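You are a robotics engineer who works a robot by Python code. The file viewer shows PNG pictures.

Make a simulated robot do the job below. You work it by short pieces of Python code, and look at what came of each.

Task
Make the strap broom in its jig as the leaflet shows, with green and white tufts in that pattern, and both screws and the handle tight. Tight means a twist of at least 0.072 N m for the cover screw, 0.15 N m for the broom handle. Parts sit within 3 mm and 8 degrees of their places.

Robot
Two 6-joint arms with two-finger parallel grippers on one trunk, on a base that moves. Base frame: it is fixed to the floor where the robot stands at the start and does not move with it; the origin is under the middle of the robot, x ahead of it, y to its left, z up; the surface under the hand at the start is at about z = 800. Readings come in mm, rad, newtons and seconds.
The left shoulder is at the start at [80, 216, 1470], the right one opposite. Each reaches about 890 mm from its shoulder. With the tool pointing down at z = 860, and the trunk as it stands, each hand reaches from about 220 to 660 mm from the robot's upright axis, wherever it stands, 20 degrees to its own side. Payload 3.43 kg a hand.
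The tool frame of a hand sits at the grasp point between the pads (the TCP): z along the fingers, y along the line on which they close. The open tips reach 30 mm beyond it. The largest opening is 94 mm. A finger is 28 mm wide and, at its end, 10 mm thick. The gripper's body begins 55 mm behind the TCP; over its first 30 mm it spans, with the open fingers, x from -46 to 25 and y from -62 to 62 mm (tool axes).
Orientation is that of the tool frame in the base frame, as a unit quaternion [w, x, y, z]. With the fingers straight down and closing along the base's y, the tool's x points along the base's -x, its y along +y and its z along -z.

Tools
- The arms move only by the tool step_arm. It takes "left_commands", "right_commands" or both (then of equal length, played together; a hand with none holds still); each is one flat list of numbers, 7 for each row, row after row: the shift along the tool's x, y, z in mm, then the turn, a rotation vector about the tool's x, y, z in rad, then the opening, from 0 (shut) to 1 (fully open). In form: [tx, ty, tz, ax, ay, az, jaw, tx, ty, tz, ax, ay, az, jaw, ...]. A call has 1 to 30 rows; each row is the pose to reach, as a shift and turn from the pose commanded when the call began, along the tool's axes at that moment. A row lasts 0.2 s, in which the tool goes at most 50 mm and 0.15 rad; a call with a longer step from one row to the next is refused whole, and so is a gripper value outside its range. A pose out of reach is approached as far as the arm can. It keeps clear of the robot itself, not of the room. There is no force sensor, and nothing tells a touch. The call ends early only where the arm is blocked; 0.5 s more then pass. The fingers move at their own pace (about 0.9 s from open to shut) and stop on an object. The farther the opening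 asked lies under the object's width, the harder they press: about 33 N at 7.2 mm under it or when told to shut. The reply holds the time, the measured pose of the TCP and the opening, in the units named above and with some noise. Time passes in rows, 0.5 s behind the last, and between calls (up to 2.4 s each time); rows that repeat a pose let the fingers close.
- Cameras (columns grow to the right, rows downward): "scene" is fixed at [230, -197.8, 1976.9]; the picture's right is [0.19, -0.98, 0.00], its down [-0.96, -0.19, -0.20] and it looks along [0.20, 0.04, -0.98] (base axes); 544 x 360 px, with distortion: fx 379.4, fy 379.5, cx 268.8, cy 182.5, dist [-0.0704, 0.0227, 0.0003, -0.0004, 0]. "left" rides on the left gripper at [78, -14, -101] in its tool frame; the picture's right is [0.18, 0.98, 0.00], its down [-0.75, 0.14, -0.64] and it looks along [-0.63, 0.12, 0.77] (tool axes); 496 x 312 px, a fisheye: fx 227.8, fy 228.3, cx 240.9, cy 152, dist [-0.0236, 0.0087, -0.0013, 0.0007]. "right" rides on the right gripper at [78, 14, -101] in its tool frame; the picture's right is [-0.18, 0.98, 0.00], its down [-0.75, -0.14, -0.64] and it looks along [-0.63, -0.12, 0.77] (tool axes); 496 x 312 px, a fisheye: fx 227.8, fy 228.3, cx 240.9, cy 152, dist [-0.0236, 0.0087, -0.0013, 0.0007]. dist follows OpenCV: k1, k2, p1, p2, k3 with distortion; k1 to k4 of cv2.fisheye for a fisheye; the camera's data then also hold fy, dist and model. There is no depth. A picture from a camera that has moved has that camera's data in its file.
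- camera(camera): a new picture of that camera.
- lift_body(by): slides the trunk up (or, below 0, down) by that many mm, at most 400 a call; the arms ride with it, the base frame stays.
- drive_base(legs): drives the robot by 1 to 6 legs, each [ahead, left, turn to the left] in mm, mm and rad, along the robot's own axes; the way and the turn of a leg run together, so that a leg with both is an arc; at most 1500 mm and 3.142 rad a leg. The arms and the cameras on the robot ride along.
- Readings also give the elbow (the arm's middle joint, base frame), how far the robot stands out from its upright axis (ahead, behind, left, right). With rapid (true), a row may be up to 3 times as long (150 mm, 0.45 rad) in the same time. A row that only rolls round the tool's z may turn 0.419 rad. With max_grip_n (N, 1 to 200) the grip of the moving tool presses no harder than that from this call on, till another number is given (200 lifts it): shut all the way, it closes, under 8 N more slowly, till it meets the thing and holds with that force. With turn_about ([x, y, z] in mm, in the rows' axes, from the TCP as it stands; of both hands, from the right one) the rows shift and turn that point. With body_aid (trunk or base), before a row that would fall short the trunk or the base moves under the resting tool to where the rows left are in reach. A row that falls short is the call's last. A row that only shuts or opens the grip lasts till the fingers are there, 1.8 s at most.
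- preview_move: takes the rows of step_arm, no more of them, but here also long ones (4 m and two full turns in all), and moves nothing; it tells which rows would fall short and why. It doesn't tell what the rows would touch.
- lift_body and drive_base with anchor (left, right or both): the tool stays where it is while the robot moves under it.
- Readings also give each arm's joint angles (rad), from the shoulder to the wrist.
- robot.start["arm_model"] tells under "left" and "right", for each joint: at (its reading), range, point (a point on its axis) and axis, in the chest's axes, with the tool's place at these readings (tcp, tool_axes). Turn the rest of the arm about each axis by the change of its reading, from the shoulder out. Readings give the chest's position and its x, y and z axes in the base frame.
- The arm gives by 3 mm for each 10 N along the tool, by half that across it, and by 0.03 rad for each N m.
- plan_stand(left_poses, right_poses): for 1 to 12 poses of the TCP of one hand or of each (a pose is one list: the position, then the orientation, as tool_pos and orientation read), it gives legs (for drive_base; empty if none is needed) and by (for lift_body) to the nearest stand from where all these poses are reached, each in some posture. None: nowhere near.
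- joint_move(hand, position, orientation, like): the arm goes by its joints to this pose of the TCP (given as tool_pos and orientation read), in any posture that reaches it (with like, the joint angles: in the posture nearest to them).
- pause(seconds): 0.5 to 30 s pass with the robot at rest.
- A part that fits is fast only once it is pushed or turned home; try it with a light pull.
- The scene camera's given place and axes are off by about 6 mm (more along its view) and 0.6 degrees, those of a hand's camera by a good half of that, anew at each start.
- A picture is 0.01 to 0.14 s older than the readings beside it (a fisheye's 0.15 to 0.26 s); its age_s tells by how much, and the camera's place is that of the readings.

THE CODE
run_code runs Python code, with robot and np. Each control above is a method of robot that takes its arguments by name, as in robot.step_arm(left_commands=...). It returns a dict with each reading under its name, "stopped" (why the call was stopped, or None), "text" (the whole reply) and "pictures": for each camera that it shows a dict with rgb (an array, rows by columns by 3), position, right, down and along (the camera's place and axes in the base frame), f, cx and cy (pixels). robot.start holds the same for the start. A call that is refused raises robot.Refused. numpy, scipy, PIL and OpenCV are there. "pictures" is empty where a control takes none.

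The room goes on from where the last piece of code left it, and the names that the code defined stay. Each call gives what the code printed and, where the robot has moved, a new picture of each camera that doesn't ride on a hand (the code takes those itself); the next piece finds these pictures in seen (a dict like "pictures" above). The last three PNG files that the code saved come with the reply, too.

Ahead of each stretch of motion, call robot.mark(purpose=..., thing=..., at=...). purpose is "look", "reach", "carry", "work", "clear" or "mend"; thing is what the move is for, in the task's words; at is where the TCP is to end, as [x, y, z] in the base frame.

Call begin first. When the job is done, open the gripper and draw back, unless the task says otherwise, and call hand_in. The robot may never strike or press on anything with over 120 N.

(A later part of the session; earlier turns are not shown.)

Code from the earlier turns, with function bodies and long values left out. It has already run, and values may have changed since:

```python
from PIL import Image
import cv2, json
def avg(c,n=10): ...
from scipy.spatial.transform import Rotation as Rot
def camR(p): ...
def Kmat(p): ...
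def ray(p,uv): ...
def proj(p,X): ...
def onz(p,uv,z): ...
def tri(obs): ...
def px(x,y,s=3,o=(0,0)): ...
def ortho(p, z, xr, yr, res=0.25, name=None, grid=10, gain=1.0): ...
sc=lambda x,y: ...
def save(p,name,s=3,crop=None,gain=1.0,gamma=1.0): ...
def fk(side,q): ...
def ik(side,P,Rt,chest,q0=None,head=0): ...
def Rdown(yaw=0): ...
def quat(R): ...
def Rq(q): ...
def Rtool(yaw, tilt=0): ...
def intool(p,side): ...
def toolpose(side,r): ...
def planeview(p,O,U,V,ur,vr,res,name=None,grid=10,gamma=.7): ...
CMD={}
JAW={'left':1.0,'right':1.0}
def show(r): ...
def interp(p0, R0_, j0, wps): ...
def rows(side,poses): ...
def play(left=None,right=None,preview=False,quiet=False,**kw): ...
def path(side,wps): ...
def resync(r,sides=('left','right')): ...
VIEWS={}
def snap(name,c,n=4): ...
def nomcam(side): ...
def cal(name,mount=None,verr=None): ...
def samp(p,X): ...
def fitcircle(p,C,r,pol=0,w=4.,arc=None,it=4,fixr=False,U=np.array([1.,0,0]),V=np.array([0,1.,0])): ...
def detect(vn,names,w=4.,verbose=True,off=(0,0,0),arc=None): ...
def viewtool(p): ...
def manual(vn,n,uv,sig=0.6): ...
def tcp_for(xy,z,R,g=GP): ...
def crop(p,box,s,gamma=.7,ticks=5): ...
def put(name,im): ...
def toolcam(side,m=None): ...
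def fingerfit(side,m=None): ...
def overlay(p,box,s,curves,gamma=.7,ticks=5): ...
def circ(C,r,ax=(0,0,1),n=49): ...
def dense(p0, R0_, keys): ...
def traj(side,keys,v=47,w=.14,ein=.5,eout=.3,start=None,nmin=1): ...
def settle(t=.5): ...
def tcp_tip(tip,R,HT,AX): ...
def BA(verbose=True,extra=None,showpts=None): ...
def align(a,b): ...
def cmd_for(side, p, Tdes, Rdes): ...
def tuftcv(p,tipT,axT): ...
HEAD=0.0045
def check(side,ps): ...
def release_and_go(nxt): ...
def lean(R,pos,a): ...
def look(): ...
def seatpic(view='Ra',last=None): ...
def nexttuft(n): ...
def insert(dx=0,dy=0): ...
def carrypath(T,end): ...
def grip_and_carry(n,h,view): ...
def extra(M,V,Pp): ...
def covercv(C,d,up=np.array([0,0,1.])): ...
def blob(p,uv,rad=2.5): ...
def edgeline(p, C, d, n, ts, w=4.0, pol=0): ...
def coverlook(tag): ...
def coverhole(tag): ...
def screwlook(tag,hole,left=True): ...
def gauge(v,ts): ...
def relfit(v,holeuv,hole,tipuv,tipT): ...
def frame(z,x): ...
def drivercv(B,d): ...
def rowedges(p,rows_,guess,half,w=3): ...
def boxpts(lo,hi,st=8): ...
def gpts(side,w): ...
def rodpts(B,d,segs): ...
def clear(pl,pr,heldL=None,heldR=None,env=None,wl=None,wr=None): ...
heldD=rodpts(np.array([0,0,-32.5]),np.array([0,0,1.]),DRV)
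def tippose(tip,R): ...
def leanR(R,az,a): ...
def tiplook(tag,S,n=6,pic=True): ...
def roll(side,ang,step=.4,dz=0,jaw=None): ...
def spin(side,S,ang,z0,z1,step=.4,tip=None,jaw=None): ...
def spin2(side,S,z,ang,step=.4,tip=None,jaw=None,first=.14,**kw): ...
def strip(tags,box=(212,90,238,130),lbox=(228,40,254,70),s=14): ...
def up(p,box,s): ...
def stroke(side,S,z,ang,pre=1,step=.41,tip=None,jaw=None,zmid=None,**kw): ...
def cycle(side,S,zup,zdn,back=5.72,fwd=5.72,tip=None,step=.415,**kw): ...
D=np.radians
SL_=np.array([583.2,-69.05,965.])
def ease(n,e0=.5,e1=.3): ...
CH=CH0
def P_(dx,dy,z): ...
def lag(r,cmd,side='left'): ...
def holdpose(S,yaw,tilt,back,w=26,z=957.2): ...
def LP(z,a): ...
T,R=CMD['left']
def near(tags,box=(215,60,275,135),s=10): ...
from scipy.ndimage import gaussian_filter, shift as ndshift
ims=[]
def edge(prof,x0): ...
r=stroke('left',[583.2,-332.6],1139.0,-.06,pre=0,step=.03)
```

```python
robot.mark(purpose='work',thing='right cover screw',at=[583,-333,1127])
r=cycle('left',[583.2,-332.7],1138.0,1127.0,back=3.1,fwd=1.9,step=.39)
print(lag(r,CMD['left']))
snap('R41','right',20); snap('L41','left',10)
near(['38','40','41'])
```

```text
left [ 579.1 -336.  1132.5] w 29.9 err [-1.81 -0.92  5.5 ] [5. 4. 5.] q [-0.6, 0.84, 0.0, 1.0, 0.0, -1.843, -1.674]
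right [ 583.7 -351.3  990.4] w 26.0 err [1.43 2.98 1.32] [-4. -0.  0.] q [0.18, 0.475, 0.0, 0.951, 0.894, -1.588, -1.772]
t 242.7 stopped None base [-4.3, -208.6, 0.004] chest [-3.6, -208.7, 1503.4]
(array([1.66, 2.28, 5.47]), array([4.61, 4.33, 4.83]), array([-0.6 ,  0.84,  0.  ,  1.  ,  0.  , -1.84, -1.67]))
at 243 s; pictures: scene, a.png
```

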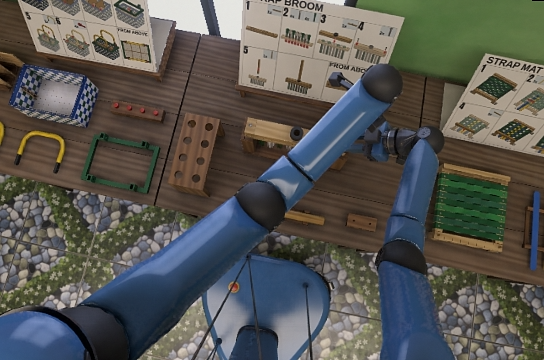

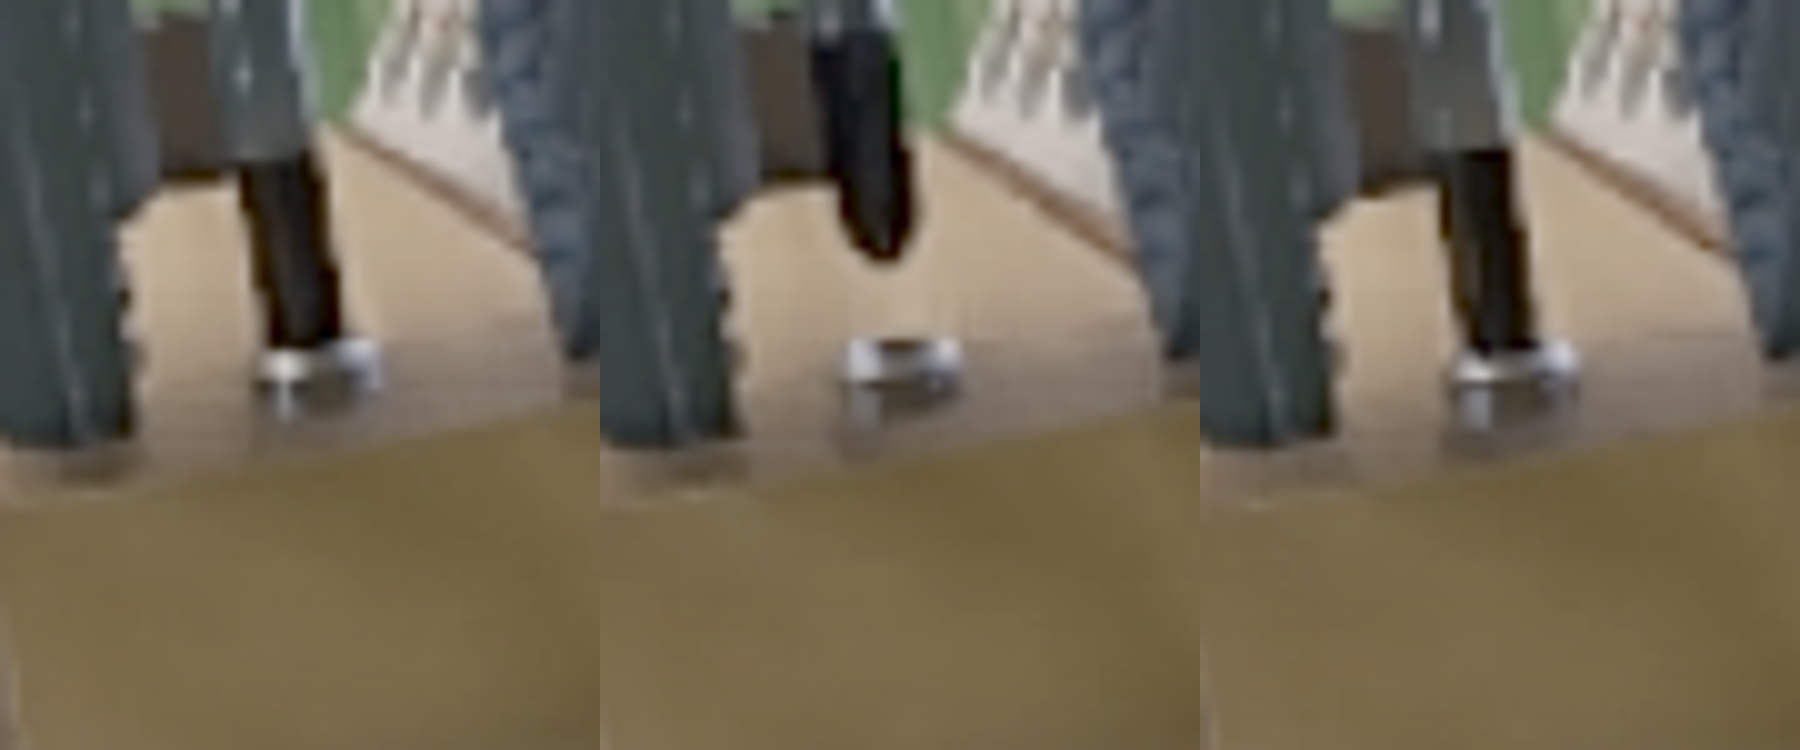

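```python
for t,a in (('42',.55),('43',.55)):
    r=stroke('left',[583.2,-332.7],1127.0,a,pre=0,step=.19)
    print(lag(r,CMD['left']))
    snap('R'+t,'right',20); snap('L'+t,'left',10)
near(['38','41','42','43'],box=(228,84,262,124),s=13)
put('b.png',np.hstack([crop(VIEWS['L'+t],(215,40,275,190),5,gamma=.5) for t in ['38','41','42','43']]))
```

```text
left [ 580.6 -333.3 1132.6] w 29.9 err [0.6  0.24 5.6 ] [-3.  6.  3.] q [-0.595, 0.833, 0.0, 1.012, 0.007, -1.848, -2.229]
right [ 583.6 -351.7  990.4] w 26.0 err [1.33 2.58 1.32] [-2. -0.  0.] q [0.18, 0.475, 0.0, 0.951, 0.894, -1.588, -1.772]
t 243.8 stopped None base [-4.3, -208.6, 0.004] chest [-3.8, -209.2, 1503.5]
(array([-3.94,  6.06,  3.56]), array([-2.92,  5.61,  3.32]), array([-0.59,  0.83,  0.  ,  1.01,  0.01, -1.85, -2.23]))
left [ 580.  -331.8 1132.2] w 29.9 err [-0.04 -0.06  5.2 ] [-1.  6.  3.] q [-0.593, 0.824, 0.0, 1.026, 0.007, -1.85, -2.782]
right [ 584.  -351.7  990.3] w 26.0 err [1.73 2.58 1.22] [-2. -0.  0.] q [0.18, 0.475, 0.0, 0.951, 0.894, -1.588, -1.772]
t 245.0 stopped None base [-4.2, -208.6, 0.004] chest [-3.2, -209.2, 1503.4]
(array([-5.62,  3.56,  2.54]), array([-1.29,  6.19,  3.28]), array([-0.59,  0.82,  0.  ,  1.03,  0.01, -1.85, -2.78]))
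at 245 s; pictures: scene, a.png, b.png
```

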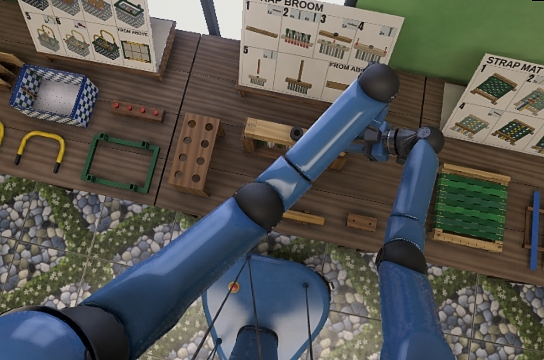

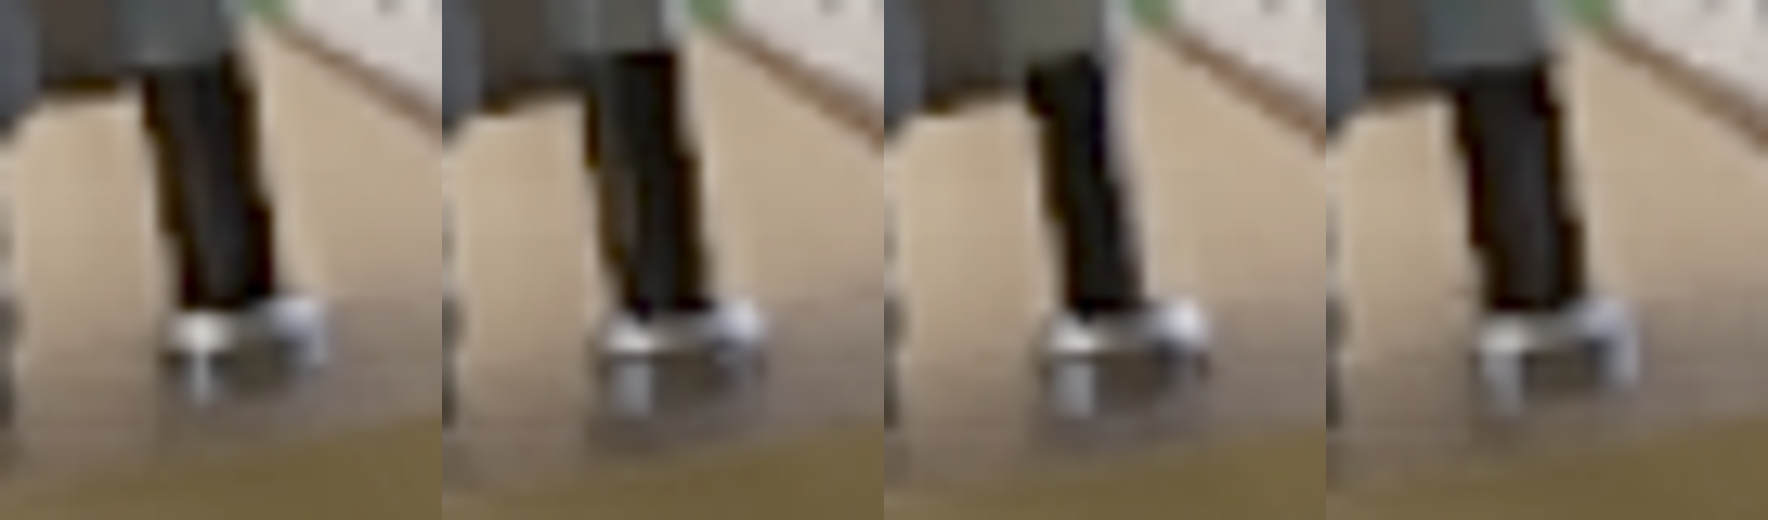

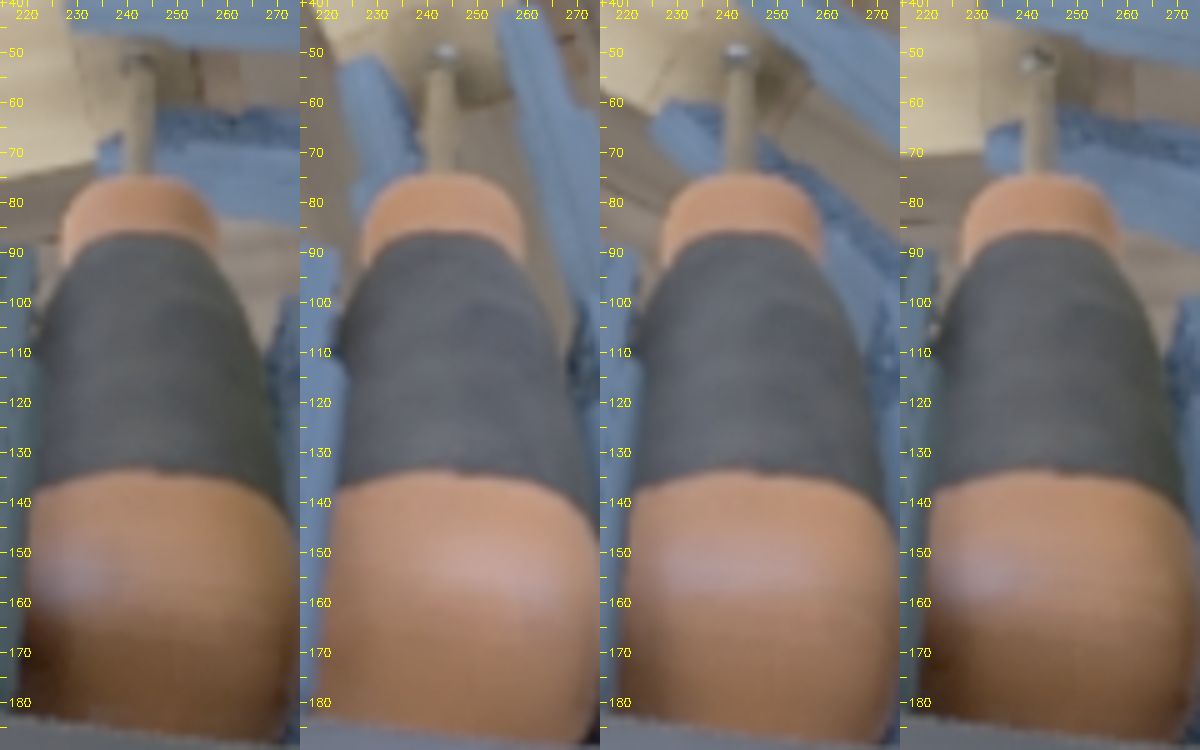

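```python
def release(side,S,zs,angs):
    T,R=CMD[side]; out=[]
    for z,a in zip(zs,angs):
        Rk=R@Rot.from_euler('z',a).as_matrix(); p=tippose([S[0],S[1],0],Rk); p[2]=z; out.append((p,Rk,JAW[side]))
    return out
robot.mark(purpose='clear',thing='right cover screw',at=[580,-332,1142])
r=play(left=release('left',[583.2,-332.7],[1132,1135,1138,1141.5],[-.01,-.04,-.07,-.09]))
snap('R44','right',20); snap('L44','left',10)
near(['38','40','44'])
```

```text
left [ 578.3 -329.8 1141.2] w 29.9 err [-1.66  2.23 -0.3 ] [-4.  2. -2.] q [-0.595, 0.826, 0.0, 1.056, 0.003, -1.881, -2.695]
right [ 584.8 -352.9  989.7] w 26.0 err [2.53 1.38 0.62] [-3.  1.  1.] q [0.18, 0.475, 0.0, 0.953, 0.894, -1.59, -1.77]
t 246.1 stopped None base [-4.3, -208.5, 0.004] chest [-1.9, -210.1, 1503.7]
at 246 s; pictures: scene, a.png
```

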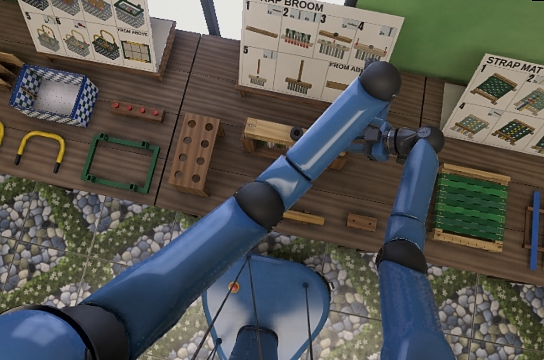

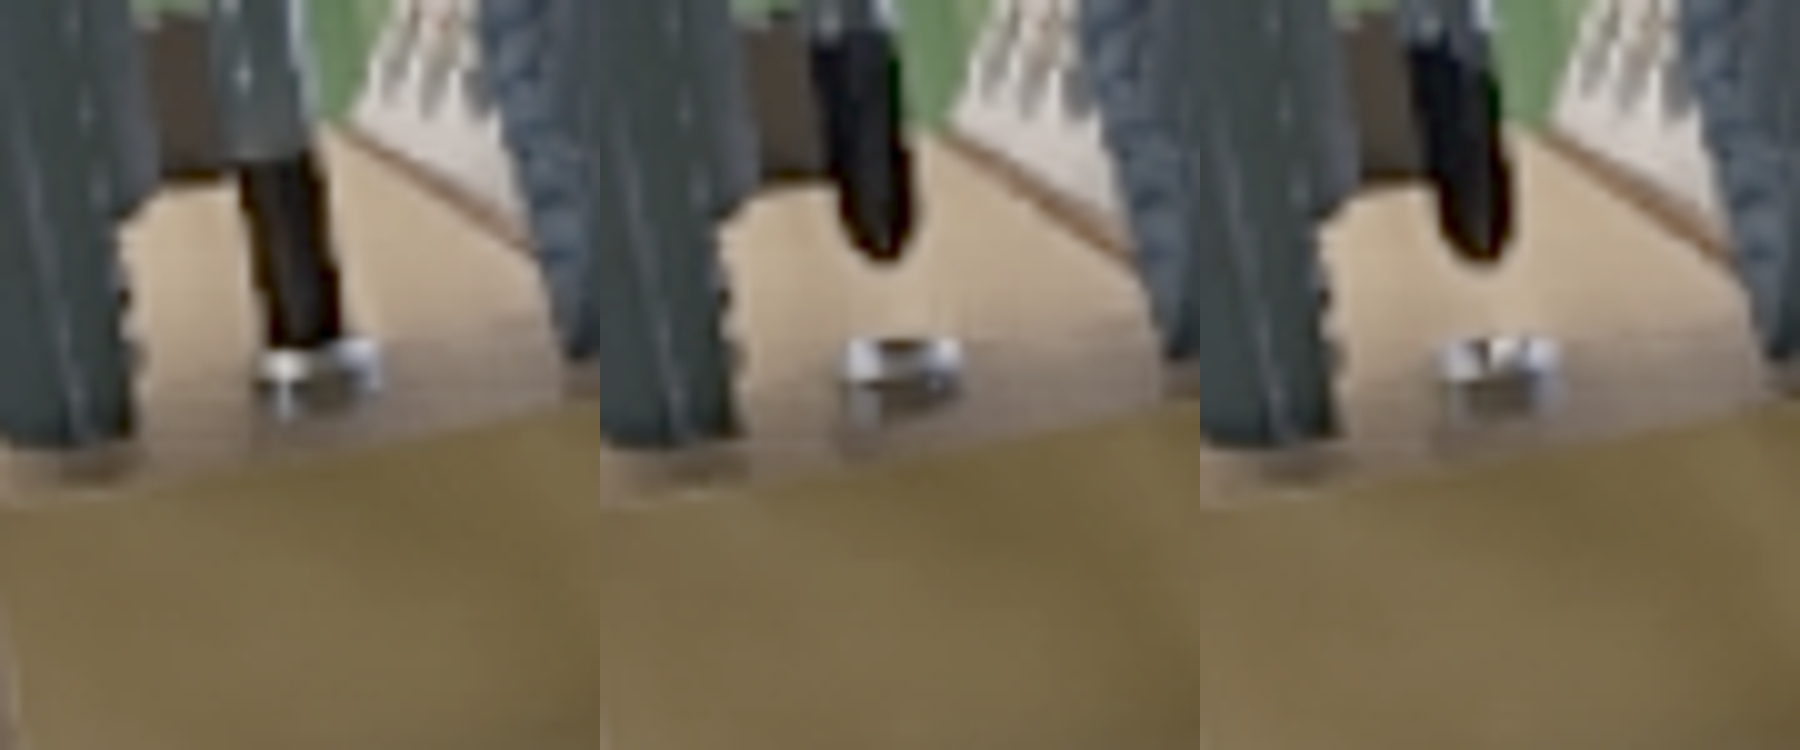

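```python
robot.mark(purpose='work',thing='right cover screw',at=[583,-333,1126])
r=cycle('left',[583.2,-332.7],1138.0,1125.5,back=2.0,fwd=2.25,step=.33)
print(lag(r,CMD['left']))
snap('R45','right',20); snap('L45','left',10)
near(['38','43','44','45'],box=(228,84,262,124),s=13)
```

```text
left [ 580.6 -330.8 1130.4] w 33.6 err [0.37 0.45 4.9 ] [-7. -5. 28.] q [-0.592, 0.82, 0.0, 1.026, 0.005, -1.841, -2.916]
right [ 583.6 -352.7  989.7] w 26.0 err [1.33 1.58 0.62] [-2. -0.  0.] q [0.18, 0.475, 0.0, 0.951, 0.894, -1.588, -1.772]
t 249.8 stopped None base [-4.2, -208.6, 0.004] chest [-3.9, -209.1, 1503.4]
(array([-6.84, -1.57, 30.12]), array([-7.06, -4.71, 27.73]), array([-0.59,  0.82,  0.  ,  1.03,  0.01, -1.84, -2.92]))
at 250 s; pictures: scene, a.png
```

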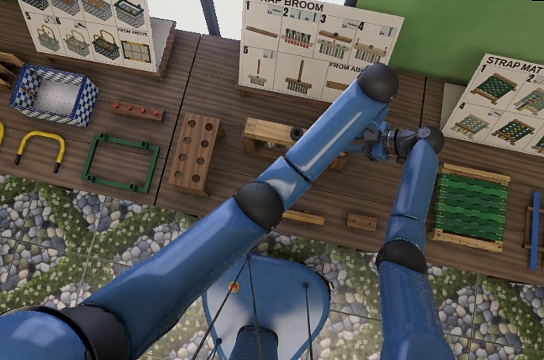

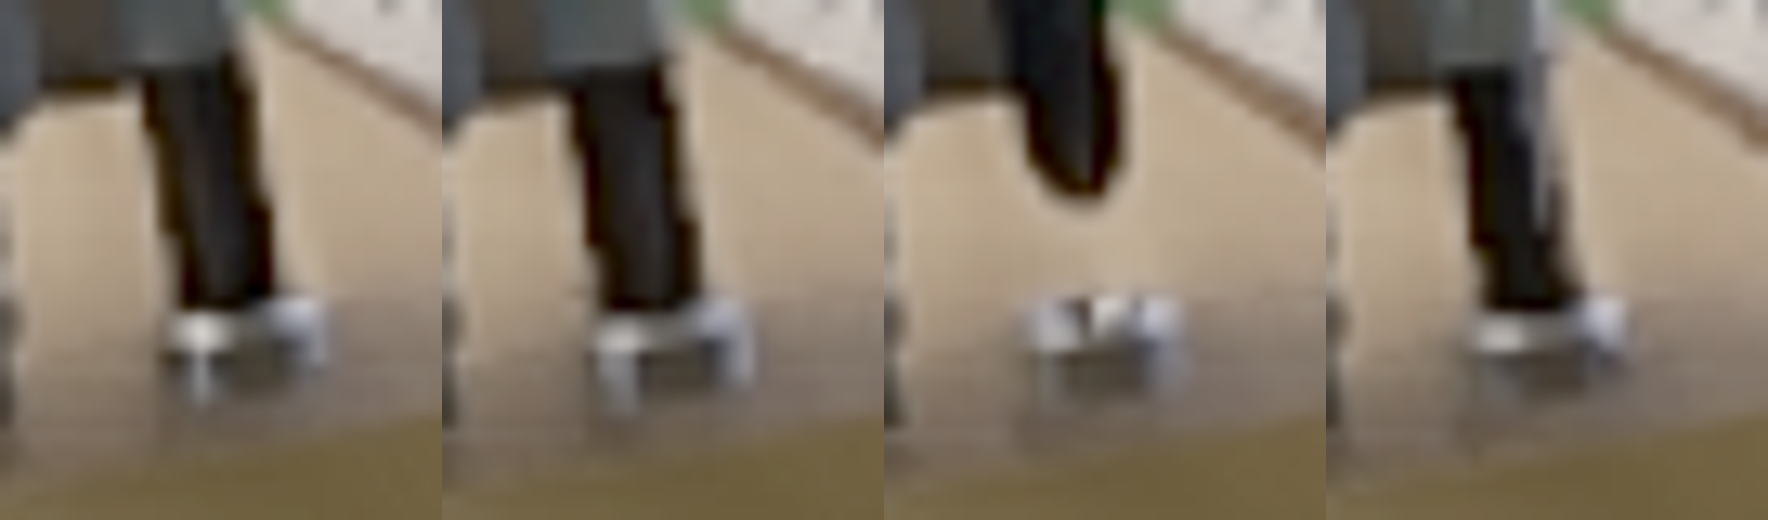

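```python
robot.mark(purpose='clear',thing='right cover screw',at=[580,-332,1139])
r=play(left=release('left',[583.2,-332.7],[1131,1135,1137.5,1138.5,1139],[-.02,-.045,-.07,-.095,-.12]))
print(lag(r,CMD['left']))
snap('R46','right',20); snap('L46','left',10)
near(['40','44','45','46'],box=(228,84,262,124),s=13)
put('b.png',np.hstack([crop(VIEWS['L'+t],(210,40,285,190),5,gamma=.5) for t in ['44','45','46']]))
```

```text
left [ 580.  -331.  1139.9] w 33.3 err [-0.08  0.61  0.9 ] [-2.  2.  5.] q [-0.597, 0.824, 0.0, 1.051, 0.0, -1.876, -2.82]
right [ 584.6 -352.8  989.9] w 26.0 err [2.33 1.48 0.82] [-3.  1.  1.] q [0.18, 0.475, 0.0, 0.951, 0.894, -1.59, -1.77]
t 251.2 stopped None base [-4.2, -208.5, 0.004] chest [-1.1, -210.2, 1504.9]
(array([0.53, 0.64, 2.47]), array([-1.71,  2.25,  5.07]), array([-0.6 ,  0.82,  0.  ,  1.05,  0.  , -1.88, -2.82]))
at 251 s; pictures: scene, a.png, b.png
```

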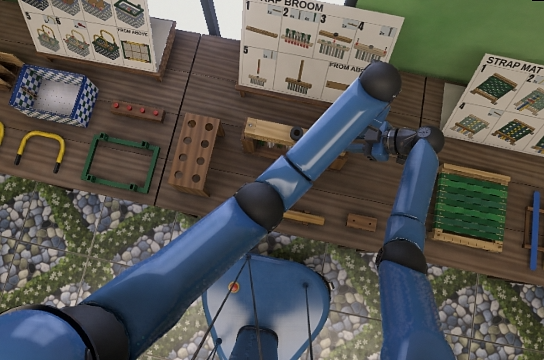

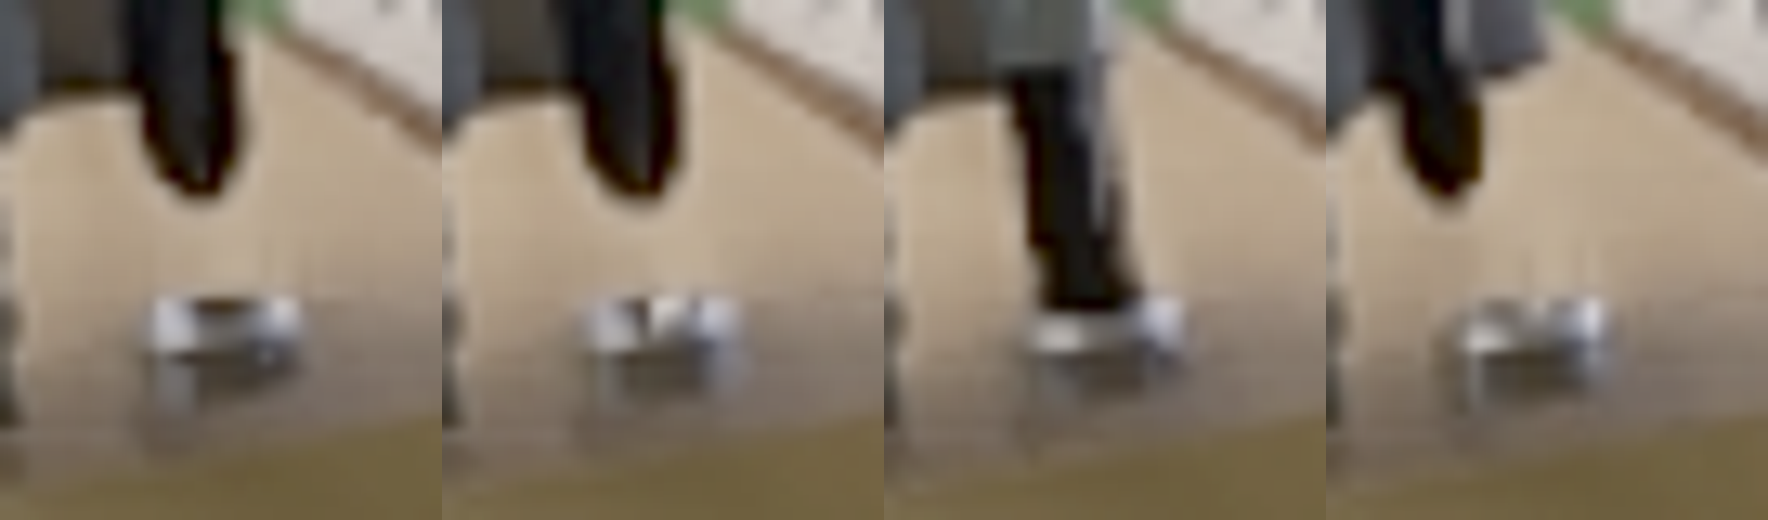

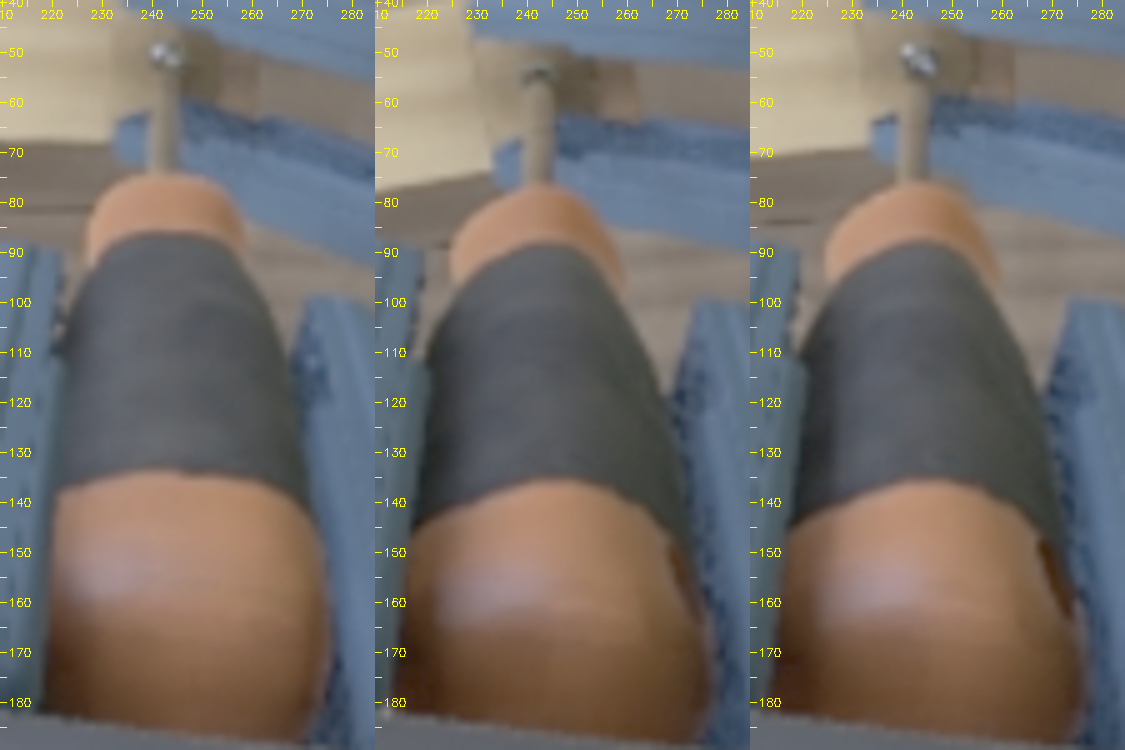

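```python
TIP=np.array([-.7,.2,171.6])
T,R=CMD['left']; Tr,Rr=CMD['right']
PR=traj('right',[(Tr+[0,-12,12],Rr,.28,6),(Tr+[-6,-42,26],Rr,.66)],v=25,nmin=3)
PL=[(T+[0,0,3],R,.1),(T+[0,0,6],R,.1)]
robot.mark(purpose='clear',thing='cover',at=[float(v) for v in PR[-1][0]])
r=play(left=PL,right=PR)
robot.mark(purpose='carry',thing='screwdriver to the left cover screw',at=[584.,-69.,1144.])
b0=np.array(r['robot x, y, heading'])
r=robot.drive_base(legs=[[-100,0,0]])
b1=np.array(r['robot x, y, heading']); print(b0,b1)
def rebase(b0,b1):
    global CH,HEAD
    Rz=Rot.from_euler('z',b1[2]-b0[2]).as_matrix()
    for s in CMD: CMD[s]=[Rz@(CMD[s][0]-[b0[0],b0[1],0])+[b1[0],b1[1],0],Rz@CMD[s][1]]
    HEAD=b1[2]
rebase(b0,b1); CH=np.array(r['chest position']); show(r)
```

```text
left [ 579.1 -331.5 1145. ] w 33.3 err [-0.98  0.11  0.  ] [-2.  2.  3.] q [-0.597, 0.831, 0.0, 1.056, 0.0, -1.888, -2.82]
right [ 578.2 -395.7 1014.2] w 62.3 err [ 1.93  0.58 -0.88] [-3.  1.  1.] q [0.265, 0.461, 0.0, 1.056, 0.887, -1.712, -1.752]
t 253.0 stopped None base [-4.3, -208.6, 0.004] chest [-0.8, -210.4, 1504.9]
[  -4.3 -208.6    0. ] [-104.1 -210.3    0. ]
left [ 475.4 -332.1 1147.9] w 33.3 err [-4.75  1.8   2.9 ] [-1. -6.  2.] q [-0.597, 0.829, 0.0, 1.058, -0.002, -1.887, -2.82]
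right [ 473.1 -395.9 1017.3] w 62.3 err [-3.19  2.66  2.22] [-1. -6. -0.] q [0.265, 0.461, 0.0, 1.056, 0.887, -1.712, -1.754]
t 254.8 stopped None base [-104.1, -210.3, 0.003] chest [-107.4, -210.2, 1503.5]
at 255 s; pictures: scene
```

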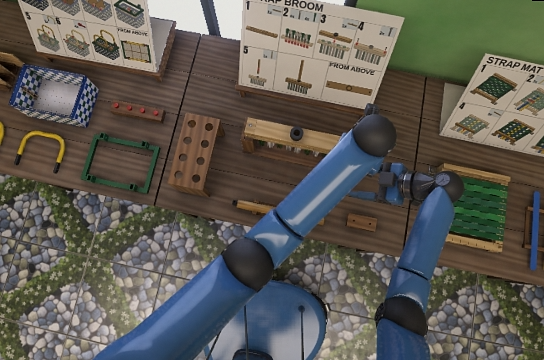

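```python
CH=np.array([-102.3,-211.3,1503.8])
T0,R0l=CMD['left']; yaw0=np.arctan2(-R0l[1,0],-R0l[0,0]); yaw0-=2*np.pi*(yaw0>0); yaw1=2.74
SLl=np.array([583.4,-68.2]); Tend=tippose([*SLl,971.5],Rdown(yaw1)); n=16; PL=[]
for k,f in enumerate(ease(n)):
    g=min(1,(k+1)/14.5)
    PL.append((T0+(Tend-T0)*f+np.sin(np.pi*f)*np.array([6,0,14.]),Rdown(yaw0+(yaw1-yaw0)*g),.1))
Tv2,Rv2=np.array([509.7,-110.6,1020]),Rtool(D(45),D(42))
PR=traj('right',[(Tv2,Rv2,.66)],nmin=n)
ok=check('left',PL)&check('right',PR); clear(PL,PR,heldL=heldD,wl=33,wr=62); print(yaw0,(yaw1-yaw0)/14.5)
```

```text
rows 16 margins [1.29 1.31 0.98 2.86 0.06 0.13] err 0.0 q end [-0.12  0.85  0.    1.01 -0.   -1.86  2.86]
rows 16 margins [1.4  1.44 1.05 1.97 0.32 1.29] err 0.0 q end [-0.46  0.37  0.    1.29  0.26 -0.97 -0.39]
hands / left-env / right-env / table
 [[ 41  38  36  35  34  34  35  36  37  39  41  43  46  48  51  51]
 [ 74  67  60  53  48  40  31  24  18  24  26  24  21  15   8   7]
 [ 57  48  44  42  41  39  38  37  32  27  26  24  27  33  33  33]
 [179 182 184 187 188 188 189 189 189 189 187 185 182 179 177 176]]
-3.4164670748005666 0.42458393619314255
at 255 s; pictures: none, as the robot has not moved
```

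```python
robot.mark(purpose='carry',thing='screwdriver to the left cover screw',at=[float(v) for v in Tend])
r=play(left=PL,right=PR,rapid=True)
snap('R50','right',16); snap('L50','left',16)
q=cal('R50'); l=cal('L50'); u=proj(q,SL_)[0]; print(u, 'tip model',l['T']+l['Rt']@TIP, proj(l,SL_))
u=u.round().astype(int); BOX=(u[0]-13,u[1]-15,u[0]+13,u[1]+25)
strip(['50'],box=BOX,lbox=(228,42,254,72),s=18)
put('b.png',np.hstack([VIEWS['R50']['rgb'],VIEWS['L50']['rgb']]))
```

```text
left [ 583.8  -64.8 1144.4] w 33.3 err [-0.32  3.49  1.3 ] [ 1. -4. -3.] q [-0.124, 0.84, 0.0, 1.033, 0.0, -1.871, 2.857]
right [ 509.9 -107.7 1020.2] w 62.3 err [0.2 2.9 0.2] [-4. -0.  5.] q [-0.466, 0.374, 0.0, 1.293, 0.253, -0.977, -0.386]
t 259.0 stopped None base [-104.0, -210.3, 0.004] chest [-101.5, -210.1, 1503.6]
[221.54 105.17] tip model [583.23 -64.83 972.4 ] [[244.71  53.69]]
at 259 s; pictures: scene, a.png, b.png
```

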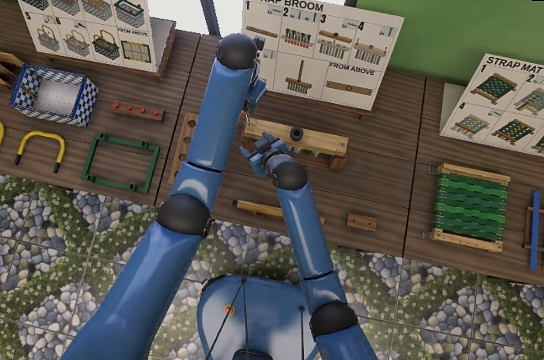

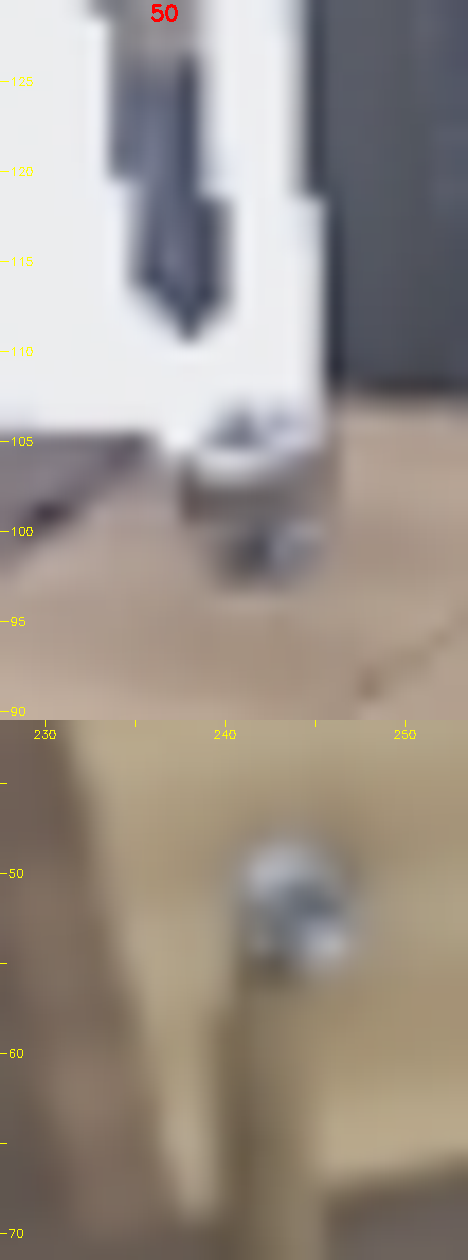

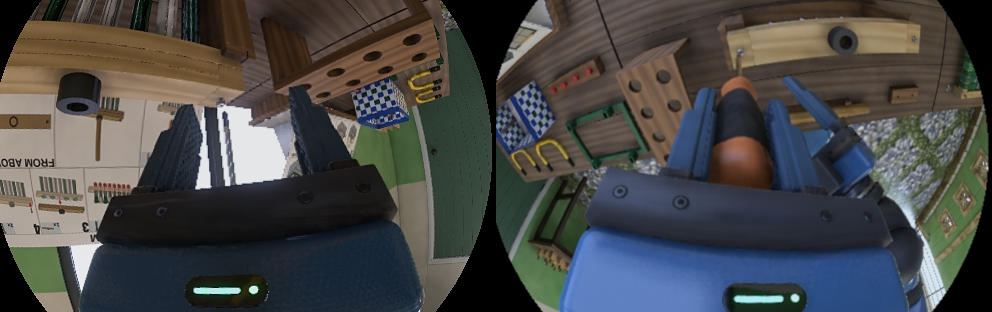

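```python
T,R=CMD['left']; SLl=SLl+[2.1,-2.7]
Tn=T+[2.1,-2.7,-3.5]
robot.mark(purpose='reach',thing='left cover screw',at=[float(v) for v in Tn])
r=play(left=[(T+[1.6,-2,-2],R,.1),(Tn,R,.1)])
snap('R51','right',16); snap('L51','left',16)
strip(['50','51'],box=BOX,lbox=(228,42,254,72),s=18)
```

```text
left [ 584.8  -69.1 1140.7] w 33.3 err [-1.42  1.89  1.1 ] [-0. -2. -3.] q [-0.129, 0.846, 0.0, 1.014, 0.0, -1.859, 2.862]
right [ 509.9 -107.8 1020.2] w 62.3 err [0.2 2.8 0.2] [-4. -0.  5.] q [-0.466, 0.374, 0.0, 1.293, 0.253, -0.977, -0.386]
t 259.6 stopped None base [-104.0, -210.3, 0.004] chest [-101.4, -210.2, 1503.6]
at 260 s; pictures: scene, a.png
```

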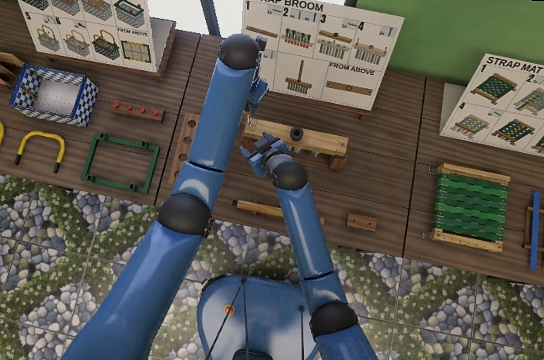

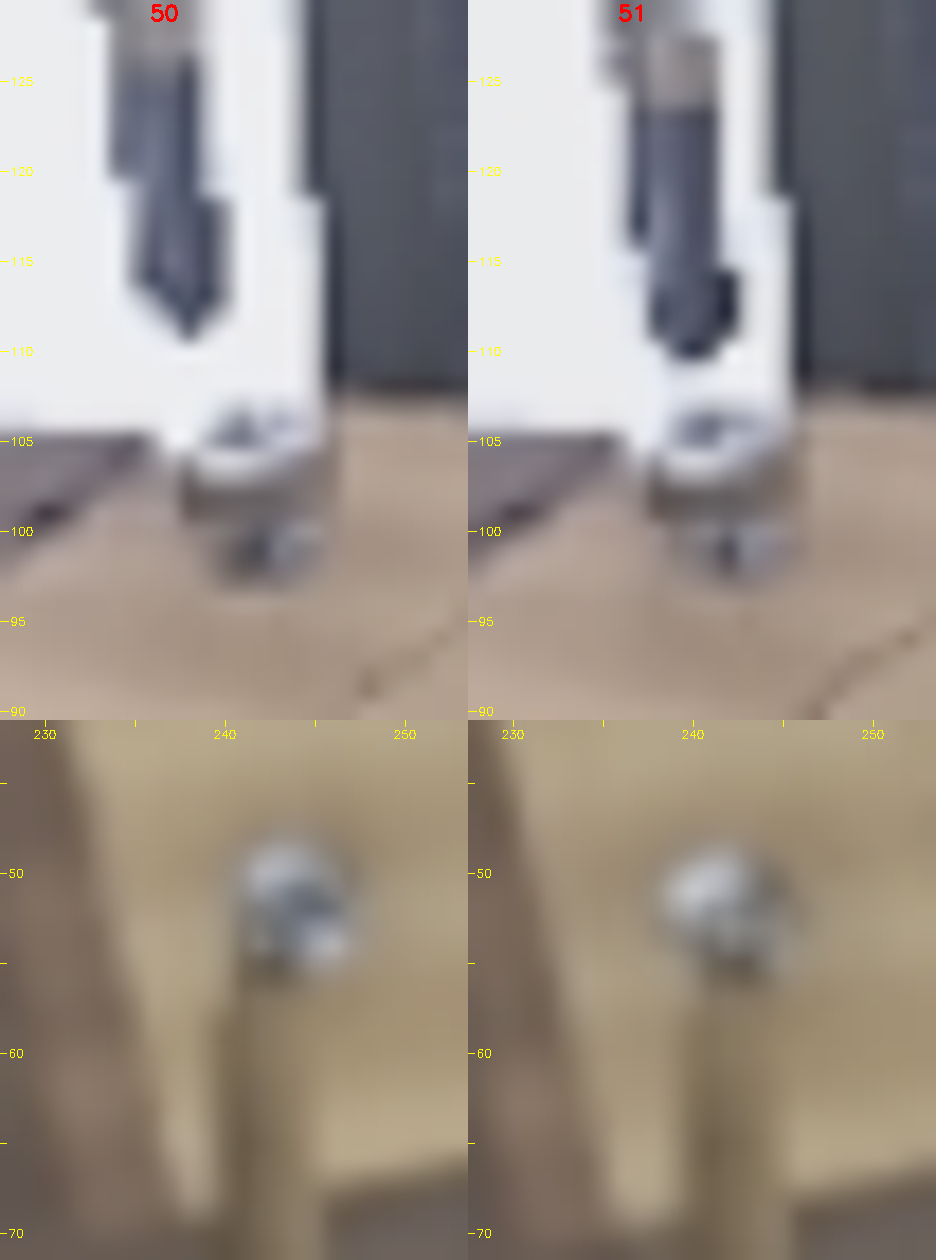

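```python
def enh(p,box,s):
    a=p['f32'][box[1]:box[3],box[0]:box[2]]; m=np.median(a,(0,1)); a=np.clip((a-m)*3+128,0,255).astype(np.uint8)
    im=np.array(Image.fromarray(a).resize(((box[2]-box[0])*s,(box[3]-box[1])*s),Image.BICUBIC))
    for v in range(-(-box[1]//5)*5,box[3],5):
        c=int((v-box[1]+.5)*s); cv2.line(im,(0,c),(10,c),(255,0,0),1); cv2.putText(im,str(v),(12,c+4),0,.4,(255,0,0),1)
    for u in range(-(-box[0]//5)*5,box[2],5):
        c=int((u-box[0]+.5)*s); cv2.line(im,(c,0),(c,10),(255,0,0),1); cv2.putText(im,str(u),(c-12,22),0,.4,(255,0,0),1)
    return im
put('a.png',np.hstack([enh(VIEWS['L'+t],(234,44,251,78),15) for t in ['26','30','44','45','46','50','51']]))
```

```text
at 260 s; pictures: a.png
```

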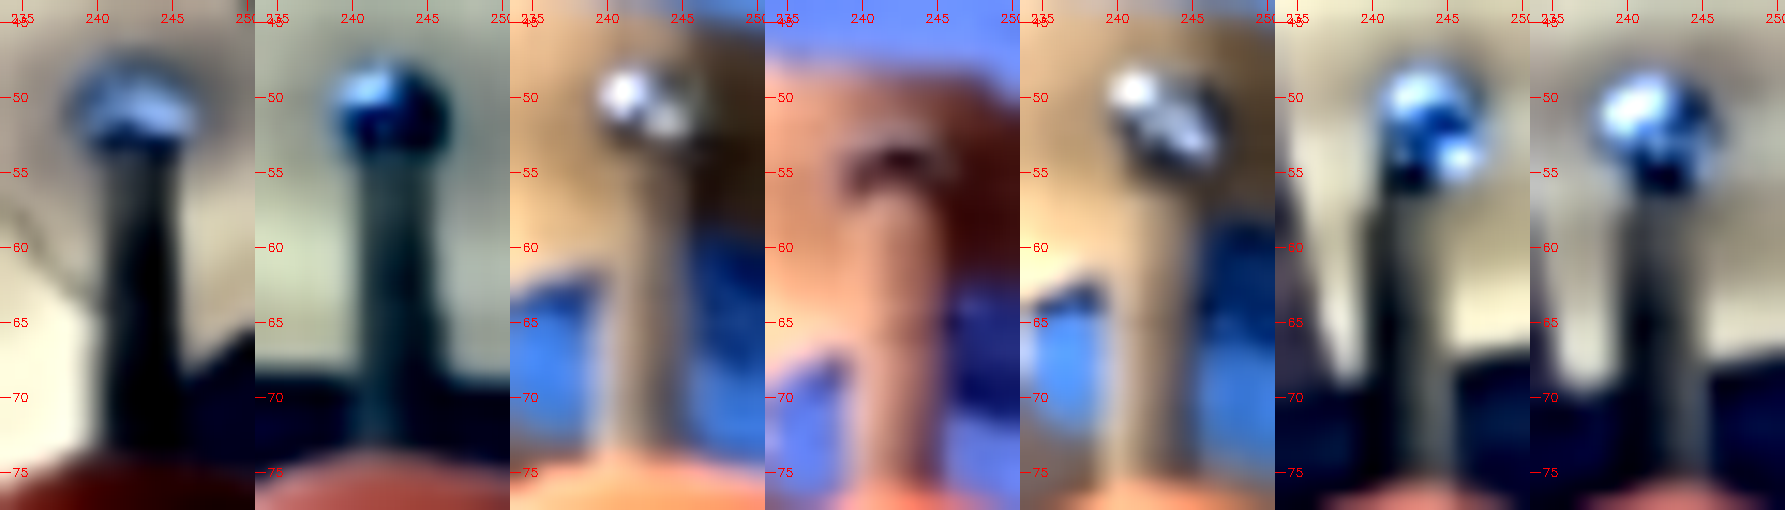

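```python
TIP=np.array([-.2,0,171.6]); T,R=CMD['left']
SLl=(T+R@TIP)[:2]+[1.6,-.3]; print(SLl)
robot.mark(purpose='work',thing='left cover screw',at=[586,-70,1131])
r=stroke('left',SLl,1130.5,5.7,zmid=1138.5)
print(lag(r,CMD['left']))
def look(t,tags):
    snap('R'+t,'right',16); snap('L'+t,'left',16); strip(tags+[t],box=BOX,lbox=(228,42,254,66),s=14)
look('52',['50','51'])
```

```text
[587.64 -71.21]
left [ 586.5  -68.8 1134. ] w 33.3 err [-1.34  2.38  3.5 ] [-3. 10. -5.] q [-0.126, 0.859, 0.0, 0.963, 0.002, -1.833, -2.841]
right [ 509.3 -106.  1020.9] w 62.3 err [-0.4  4.6  0.9] [-4.  0.  3.] q [-0.468, 0.374, 0.0, 1.293, 0.253, -0.977, -0.386]
t 263.3 stopped None base [-104.0, -210.3, 0.004] chest [-101.6, -210.3, 1504.2]
(array([-0.63, 10.94, -3.51]), array([-2.9 ,  9.78, -5.34]), array([-0.13,  0.86,  0.  ,  0.96,  0.  , -1.83, -2.84]))
at 263 s; pictures: scene, a.png
```

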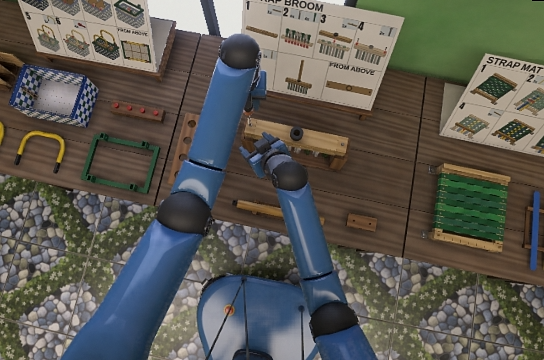

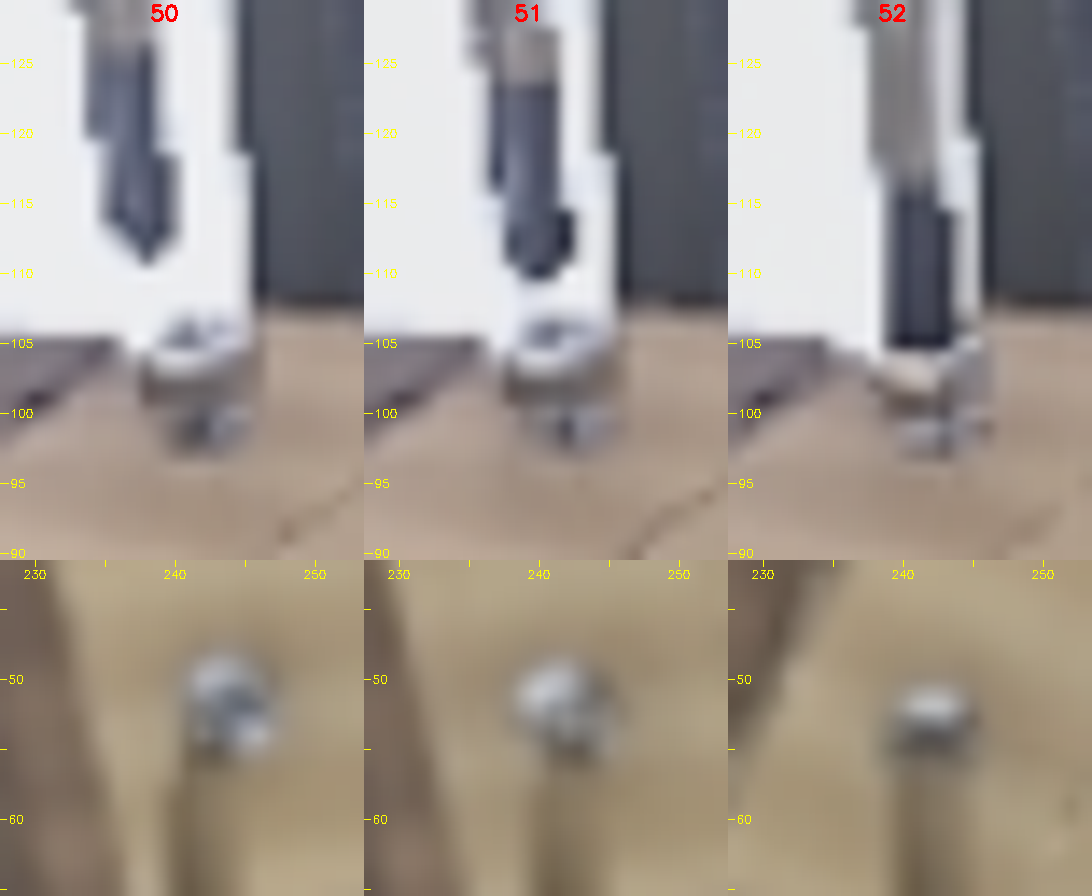

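```python
SLl=np.array([586.5,-71.3])
r=cycle('left',SLl,1139.0,1130.0,back=5.7,fwd=5.7)
print(lag(r,CMD['left'])); look('53',['51','52'])
```

```text
left [ 584.8  -69.4 1132.9] w 33.3 err [-1.9   1.86  2.9 ] [ 6.  3. -7.] q [-0.129, 0.852, 0.0, 0.977, -0.005, -1.833, -2.843]
right [ 509.3 -106.3 1020.9] w 62.3 err [-0.4  4.3  0.9] [-4.  0.  3.] q [-0.468, 0.374, 0.0, 1.292, 0.253, -0.977, -0.386]
t 269.7 stopped None base [-104.0, -210.3, 0.003] chest [-101.6, -210.5, 1504.3]
(array([ 5.25,  3.18, -7.71]), array([ 5.8 ,  2.54, -7.34]), array([-0.13,  0.85,  0.  ,  0.98, -0.01, -1.83, -2.84]))
at 270 s; pictures: scene, a.png
```

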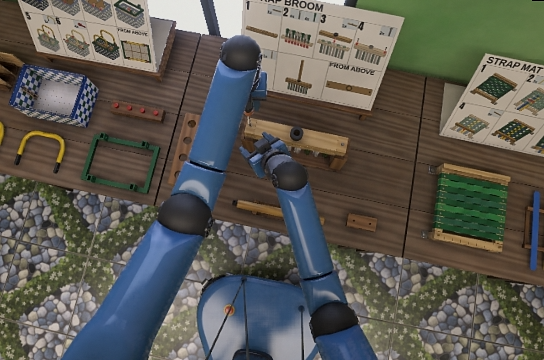

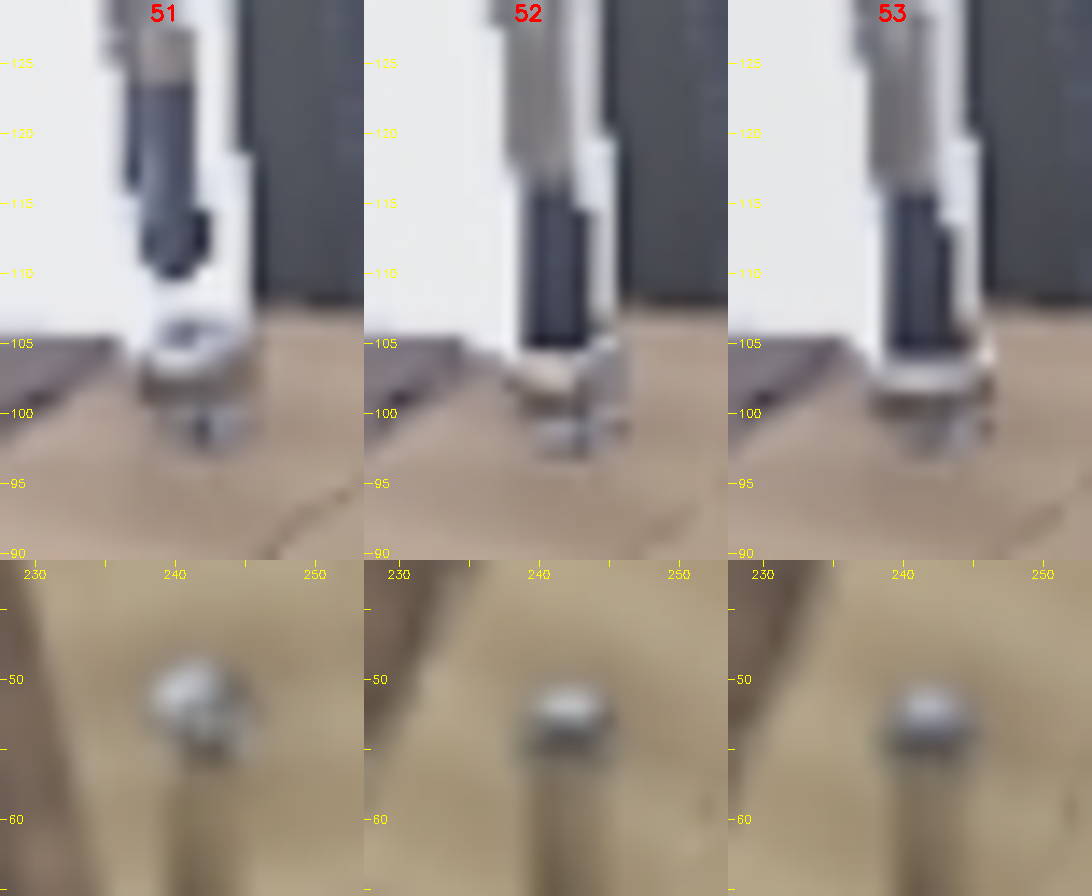

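```python
SLl=np.array([586.2,-71.1]); tags=['52','53']
for t,zu,zd in (('54',1138.2,1129.3),('55',1137.5,1128.6)):
    r=cycle('left',SLl,zu,zd,back=5.7,fwd=5.7)
    e=lag(r,CMD['left']); print(e); look(t,tags); tags.append(t)
    if r['left_tool_pos'][2]-zd>4.8 or e[0][2]>6 or abs(r['left_width']-33.3)>.5: break
```

```text
left [ 585.   -69.3 1132.7] w 33.3 err [-1.4   1.76  3.4 ] [6. 1. 7.] q [-0.129, 0.846, 0.0, 0.983, -0.005, -1.831, -2.829]
right [ 509.1 -106.3 1021. ] w 62.3 err [-0.6  4.3  1. ] [-4.  0.  3.] q [-0.468, 0.374, 0.0, 1.292, 0.253, -0.977, -0.386]
t 276.0 stopped None base [-104.0, -210.3, 0.004] chest [-101.9, -210.6, 1504.3]
(array([5.02, 1.16, 7.28]), array([5.97, 0.54, 6.6 ]), array([-0.13,  0.85,  0.  ,  0.98, -0.01, -1.83, -2.83]))
at 276 s; pictures: scene, a.png
```

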